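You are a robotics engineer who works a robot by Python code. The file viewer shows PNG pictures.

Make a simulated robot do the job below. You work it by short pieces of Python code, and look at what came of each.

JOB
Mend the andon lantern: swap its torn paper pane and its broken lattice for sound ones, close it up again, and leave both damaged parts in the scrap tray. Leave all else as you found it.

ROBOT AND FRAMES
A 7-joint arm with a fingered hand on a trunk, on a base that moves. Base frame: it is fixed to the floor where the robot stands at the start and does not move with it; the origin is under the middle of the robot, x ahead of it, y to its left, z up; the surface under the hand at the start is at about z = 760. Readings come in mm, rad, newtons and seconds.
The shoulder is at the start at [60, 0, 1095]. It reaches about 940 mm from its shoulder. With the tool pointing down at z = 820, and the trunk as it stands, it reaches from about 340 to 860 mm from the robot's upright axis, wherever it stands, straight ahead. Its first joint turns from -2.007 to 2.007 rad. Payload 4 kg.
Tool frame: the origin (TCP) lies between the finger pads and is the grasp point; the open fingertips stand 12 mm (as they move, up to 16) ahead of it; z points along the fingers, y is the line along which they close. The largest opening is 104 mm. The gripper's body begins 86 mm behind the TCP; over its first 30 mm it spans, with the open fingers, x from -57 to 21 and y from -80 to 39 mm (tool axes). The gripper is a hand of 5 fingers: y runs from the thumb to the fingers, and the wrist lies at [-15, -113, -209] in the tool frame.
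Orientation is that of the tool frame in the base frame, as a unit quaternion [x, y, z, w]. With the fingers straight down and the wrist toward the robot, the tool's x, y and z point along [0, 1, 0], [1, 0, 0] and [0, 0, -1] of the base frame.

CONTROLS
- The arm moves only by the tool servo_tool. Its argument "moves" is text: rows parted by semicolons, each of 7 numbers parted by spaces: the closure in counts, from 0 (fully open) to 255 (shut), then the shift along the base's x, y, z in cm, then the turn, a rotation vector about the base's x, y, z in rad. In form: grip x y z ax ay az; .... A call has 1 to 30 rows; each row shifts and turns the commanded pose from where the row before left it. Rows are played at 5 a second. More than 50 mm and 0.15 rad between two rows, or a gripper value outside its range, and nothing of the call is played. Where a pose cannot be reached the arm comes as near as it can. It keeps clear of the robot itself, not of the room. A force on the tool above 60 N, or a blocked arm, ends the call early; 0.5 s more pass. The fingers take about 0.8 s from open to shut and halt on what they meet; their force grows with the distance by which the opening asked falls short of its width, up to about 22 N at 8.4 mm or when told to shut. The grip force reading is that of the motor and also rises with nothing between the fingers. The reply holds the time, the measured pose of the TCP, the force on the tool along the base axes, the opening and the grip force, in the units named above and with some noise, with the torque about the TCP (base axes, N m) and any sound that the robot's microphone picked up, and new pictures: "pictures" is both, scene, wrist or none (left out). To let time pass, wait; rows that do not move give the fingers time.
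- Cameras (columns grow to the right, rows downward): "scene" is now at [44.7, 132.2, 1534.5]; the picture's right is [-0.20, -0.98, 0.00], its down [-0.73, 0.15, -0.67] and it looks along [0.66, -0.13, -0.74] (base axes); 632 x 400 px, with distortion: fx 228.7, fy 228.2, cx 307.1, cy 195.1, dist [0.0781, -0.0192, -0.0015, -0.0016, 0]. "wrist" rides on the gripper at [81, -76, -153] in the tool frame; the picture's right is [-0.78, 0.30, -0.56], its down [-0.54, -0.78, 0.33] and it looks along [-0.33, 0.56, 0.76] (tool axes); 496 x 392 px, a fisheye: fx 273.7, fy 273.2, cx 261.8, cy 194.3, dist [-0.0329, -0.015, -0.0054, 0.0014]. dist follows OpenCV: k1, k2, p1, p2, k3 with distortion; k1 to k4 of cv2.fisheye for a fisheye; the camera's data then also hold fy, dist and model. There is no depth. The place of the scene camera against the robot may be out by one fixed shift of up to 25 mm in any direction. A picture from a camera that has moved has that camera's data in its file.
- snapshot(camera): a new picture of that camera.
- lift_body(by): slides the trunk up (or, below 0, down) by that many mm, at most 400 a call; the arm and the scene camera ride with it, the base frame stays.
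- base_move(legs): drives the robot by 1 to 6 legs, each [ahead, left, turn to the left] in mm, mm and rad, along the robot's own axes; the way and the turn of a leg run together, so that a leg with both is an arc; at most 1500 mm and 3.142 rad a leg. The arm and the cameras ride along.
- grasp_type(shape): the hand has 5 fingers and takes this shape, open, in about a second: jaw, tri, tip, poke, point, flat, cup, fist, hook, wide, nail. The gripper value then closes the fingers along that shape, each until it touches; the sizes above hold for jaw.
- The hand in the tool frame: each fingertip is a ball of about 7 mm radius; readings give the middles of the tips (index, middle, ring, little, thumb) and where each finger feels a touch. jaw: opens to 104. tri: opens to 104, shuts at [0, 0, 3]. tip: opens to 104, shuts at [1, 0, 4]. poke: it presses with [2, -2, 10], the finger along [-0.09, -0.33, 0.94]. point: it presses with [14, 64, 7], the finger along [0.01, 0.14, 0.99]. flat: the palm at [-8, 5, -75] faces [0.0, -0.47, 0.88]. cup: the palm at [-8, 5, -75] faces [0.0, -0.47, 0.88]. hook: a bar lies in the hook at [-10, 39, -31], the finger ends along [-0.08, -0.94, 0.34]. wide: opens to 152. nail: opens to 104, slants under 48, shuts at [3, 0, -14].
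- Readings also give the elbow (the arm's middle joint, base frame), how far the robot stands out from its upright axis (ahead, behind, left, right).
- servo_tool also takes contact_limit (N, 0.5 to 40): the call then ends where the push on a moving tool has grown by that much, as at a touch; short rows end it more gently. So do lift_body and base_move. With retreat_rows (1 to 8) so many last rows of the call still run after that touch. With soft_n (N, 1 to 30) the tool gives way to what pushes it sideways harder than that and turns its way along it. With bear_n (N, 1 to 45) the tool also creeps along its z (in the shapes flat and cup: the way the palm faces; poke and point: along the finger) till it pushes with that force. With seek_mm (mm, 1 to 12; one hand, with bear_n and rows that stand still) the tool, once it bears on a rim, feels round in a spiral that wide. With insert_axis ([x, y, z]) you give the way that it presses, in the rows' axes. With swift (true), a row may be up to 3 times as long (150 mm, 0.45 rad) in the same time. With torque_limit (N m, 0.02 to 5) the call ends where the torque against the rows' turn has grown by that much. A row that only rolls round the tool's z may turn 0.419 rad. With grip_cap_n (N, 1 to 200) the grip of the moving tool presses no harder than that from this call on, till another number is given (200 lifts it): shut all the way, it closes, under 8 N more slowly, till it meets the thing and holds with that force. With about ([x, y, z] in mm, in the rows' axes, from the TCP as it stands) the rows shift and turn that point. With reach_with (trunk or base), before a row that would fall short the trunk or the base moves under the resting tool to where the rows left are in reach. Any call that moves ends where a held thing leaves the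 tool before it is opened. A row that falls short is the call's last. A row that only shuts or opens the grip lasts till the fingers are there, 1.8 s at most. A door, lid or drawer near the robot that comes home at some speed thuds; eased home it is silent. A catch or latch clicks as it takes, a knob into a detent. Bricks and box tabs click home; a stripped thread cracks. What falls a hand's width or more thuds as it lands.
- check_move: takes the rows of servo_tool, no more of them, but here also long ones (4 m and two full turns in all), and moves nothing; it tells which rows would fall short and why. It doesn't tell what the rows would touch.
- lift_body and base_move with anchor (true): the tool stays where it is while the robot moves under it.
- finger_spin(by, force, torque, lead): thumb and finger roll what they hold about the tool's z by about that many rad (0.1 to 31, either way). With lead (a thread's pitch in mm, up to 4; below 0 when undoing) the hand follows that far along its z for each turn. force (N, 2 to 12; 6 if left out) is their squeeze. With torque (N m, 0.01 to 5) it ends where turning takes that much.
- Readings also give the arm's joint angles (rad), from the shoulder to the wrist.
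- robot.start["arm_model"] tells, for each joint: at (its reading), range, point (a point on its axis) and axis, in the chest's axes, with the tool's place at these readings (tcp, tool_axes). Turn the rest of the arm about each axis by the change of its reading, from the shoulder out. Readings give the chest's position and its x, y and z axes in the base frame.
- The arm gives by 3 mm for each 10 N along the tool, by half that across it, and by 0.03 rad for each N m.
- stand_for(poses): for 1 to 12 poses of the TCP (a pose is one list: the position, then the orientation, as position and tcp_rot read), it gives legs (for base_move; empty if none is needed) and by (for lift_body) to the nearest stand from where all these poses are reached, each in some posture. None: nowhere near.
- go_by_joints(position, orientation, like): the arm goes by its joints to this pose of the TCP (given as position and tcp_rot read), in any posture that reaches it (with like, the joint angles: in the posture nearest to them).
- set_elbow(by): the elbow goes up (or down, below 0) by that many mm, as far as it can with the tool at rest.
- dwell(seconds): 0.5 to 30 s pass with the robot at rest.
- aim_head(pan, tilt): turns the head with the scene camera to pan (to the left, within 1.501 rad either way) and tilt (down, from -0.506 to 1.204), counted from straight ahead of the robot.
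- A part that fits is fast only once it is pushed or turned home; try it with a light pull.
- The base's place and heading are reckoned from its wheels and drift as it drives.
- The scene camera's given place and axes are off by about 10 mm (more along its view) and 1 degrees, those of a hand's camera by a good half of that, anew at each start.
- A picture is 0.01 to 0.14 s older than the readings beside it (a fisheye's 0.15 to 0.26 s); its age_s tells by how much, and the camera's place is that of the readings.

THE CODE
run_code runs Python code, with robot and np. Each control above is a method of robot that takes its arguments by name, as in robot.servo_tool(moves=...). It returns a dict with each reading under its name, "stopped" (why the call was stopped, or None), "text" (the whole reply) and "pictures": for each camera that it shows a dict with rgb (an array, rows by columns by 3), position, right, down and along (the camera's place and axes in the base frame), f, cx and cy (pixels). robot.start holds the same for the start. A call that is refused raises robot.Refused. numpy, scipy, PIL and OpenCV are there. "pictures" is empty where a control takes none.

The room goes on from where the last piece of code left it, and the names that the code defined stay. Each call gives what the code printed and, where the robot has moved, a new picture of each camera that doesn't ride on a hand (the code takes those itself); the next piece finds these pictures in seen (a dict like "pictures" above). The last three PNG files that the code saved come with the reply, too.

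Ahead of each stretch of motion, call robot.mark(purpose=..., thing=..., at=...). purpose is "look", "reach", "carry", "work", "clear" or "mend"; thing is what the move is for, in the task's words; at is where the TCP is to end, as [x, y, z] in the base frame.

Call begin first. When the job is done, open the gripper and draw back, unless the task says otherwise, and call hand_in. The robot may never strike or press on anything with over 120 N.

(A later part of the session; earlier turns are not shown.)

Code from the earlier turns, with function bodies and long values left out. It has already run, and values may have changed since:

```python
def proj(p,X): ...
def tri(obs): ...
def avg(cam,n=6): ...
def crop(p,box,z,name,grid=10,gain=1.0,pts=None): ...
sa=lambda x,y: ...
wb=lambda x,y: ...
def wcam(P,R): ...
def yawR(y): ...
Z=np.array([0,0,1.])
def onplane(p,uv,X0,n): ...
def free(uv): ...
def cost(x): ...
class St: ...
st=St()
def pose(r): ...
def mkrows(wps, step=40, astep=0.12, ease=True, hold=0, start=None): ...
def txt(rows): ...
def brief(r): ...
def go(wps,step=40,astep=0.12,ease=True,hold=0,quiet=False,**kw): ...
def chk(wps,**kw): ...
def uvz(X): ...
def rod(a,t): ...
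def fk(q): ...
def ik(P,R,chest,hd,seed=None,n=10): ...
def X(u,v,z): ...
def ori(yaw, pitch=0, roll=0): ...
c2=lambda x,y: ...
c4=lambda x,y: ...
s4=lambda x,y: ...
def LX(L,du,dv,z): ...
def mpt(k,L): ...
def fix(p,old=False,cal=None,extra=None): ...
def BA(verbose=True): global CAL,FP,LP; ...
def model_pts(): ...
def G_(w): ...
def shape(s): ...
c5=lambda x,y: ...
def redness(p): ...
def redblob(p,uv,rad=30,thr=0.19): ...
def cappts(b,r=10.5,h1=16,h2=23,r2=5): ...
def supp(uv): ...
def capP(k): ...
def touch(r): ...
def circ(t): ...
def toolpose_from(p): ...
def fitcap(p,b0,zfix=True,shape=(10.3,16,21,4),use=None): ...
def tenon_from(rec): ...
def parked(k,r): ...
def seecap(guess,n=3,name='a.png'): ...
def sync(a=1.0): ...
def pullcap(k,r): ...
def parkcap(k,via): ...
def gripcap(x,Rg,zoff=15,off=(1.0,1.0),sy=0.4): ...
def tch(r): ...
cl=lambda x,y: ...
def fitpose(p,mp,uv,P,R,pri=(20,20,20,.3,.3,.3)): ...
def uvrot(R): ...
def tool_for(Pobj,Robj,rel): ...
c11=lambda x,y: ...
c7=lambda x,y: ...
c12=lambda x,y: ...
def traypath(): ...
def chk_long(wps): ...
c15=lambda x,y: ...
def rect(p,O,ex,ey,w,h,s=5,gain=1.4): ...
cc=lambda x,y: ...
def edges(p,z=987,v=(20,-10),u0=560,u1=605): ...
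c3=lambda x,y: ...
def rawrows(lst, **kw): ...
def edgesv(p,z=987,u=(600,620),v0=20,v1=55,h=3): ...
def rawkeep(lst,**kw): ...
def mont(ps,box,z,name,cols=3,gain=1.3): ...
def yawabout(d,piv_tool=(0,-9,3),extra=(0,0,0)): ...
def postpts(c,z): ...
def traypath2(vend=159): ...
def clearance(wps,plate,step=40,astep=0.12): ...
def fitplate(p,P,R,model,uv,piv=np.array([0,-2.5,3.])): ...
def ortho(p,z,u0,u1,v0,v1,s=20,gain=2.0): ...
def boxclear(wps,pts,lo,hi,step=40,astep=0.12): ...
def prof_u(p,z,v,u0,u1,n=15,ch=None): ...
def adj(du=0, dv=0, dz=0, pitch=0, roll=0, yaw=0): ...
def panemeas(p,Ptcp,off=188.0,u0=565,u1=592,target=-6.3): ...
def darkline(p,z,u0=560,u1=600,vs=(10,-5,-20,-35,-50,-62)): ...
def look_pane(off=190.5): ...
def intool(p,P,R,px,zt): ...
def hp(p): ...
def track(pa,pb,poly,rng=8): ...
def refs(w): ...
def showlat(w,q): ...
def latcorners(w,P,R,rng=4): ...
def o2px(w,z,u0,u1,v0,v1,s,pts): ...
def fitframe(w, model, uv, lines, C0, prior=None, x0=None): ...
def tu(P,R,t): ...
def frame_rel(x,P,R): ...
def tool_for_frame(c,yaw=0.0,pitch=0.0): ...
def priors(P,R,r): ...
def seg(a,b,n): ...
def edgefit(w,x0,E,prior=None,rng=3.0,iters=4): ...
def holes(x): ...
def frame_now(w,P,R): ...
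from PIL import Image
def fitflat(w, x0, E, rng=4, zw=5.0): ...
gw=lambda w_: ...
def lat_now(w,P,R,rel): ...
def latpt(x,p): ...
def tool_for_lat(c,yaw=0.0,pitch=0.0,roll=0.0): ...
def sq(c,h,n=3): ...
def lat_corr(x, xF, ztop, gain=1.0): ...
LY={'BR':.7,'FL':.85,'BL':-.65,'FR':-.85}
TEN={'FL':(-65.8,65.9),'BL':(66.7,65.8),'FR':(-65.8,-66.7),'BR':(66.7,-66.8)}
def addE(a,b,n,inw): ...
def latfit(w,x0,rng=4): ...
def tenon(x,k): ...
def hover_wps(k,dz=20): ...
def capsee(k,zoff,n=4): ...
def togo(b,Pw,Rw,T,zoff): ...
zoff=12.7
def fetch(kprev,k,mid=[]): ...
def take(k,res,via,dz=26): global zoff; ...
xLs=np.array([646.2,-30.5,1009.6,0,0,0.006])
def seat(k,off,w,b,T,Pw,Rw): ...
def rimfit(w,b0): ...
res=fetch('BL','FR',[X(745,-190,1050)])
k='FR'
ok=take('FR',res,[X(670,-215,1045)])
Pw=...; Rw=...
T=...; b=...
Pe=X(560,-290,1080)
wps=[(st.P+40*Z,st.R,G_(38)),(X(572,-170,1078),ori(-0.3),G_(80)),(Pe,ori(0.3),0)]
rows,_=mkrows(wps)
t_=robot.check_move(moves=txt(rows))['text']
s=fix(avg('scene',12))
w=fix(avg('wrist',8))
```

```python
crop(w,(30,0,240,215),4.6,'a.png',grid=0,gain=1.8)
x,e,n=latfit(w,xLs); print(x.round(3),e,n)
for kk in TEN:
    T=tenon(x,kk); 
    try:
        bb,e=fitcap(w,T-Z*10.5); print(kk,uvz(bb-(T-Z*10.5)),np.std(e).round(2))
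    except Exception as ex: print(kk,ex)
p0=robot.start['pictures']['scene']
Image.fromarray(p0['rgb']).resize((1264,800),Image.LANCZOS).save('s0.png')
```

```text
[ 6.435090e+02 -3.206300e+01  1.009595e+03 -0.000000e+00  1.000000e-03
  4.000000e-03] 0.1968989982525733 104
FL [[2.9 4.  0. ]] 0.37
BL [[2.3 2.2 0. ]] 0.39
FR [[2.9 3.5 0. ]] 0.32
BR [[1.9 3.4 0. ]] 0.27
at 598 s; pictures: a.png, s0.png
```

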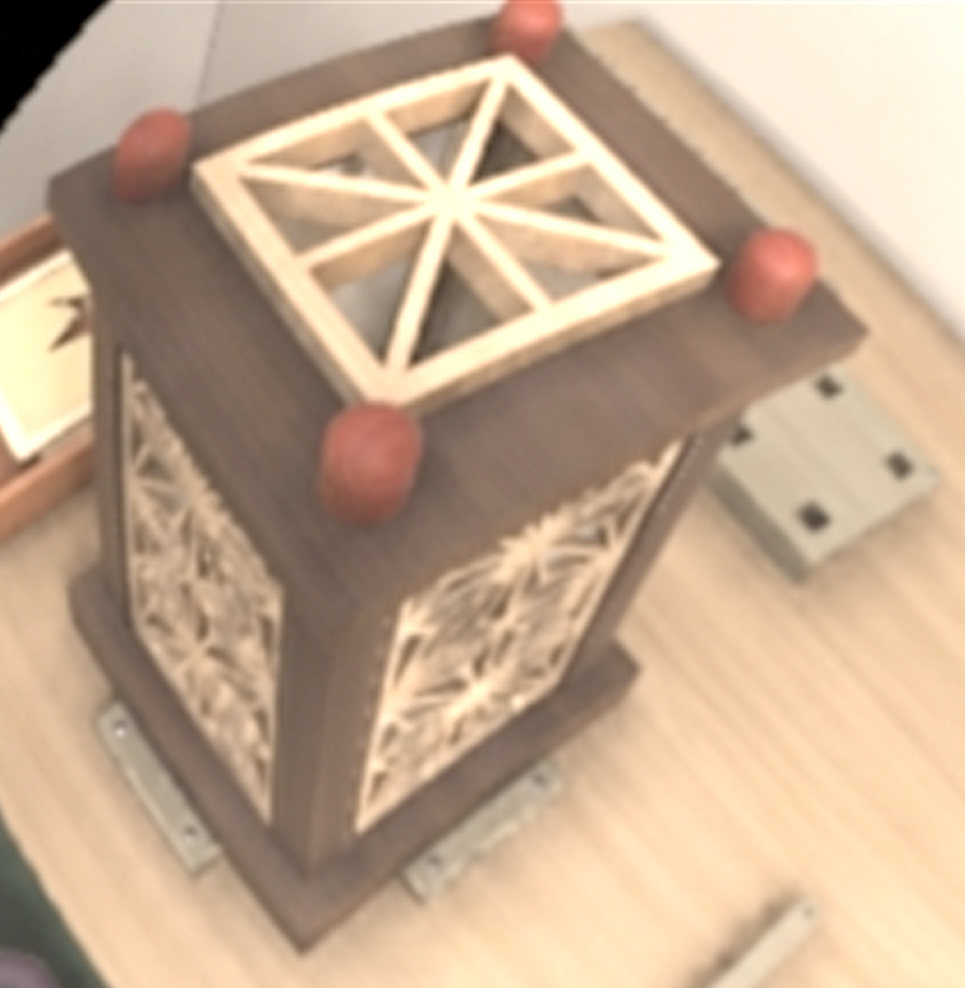

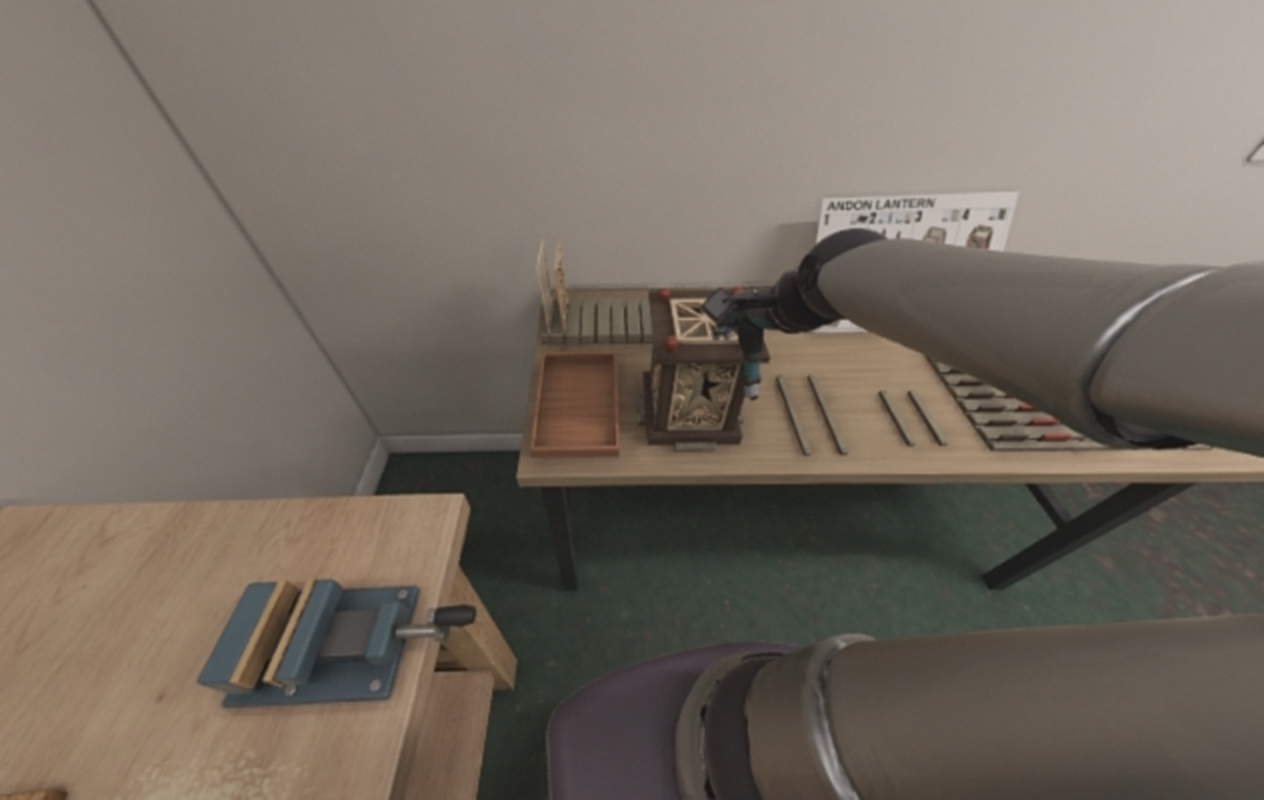

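Request:
hand_in()

```text
Handed in.
```

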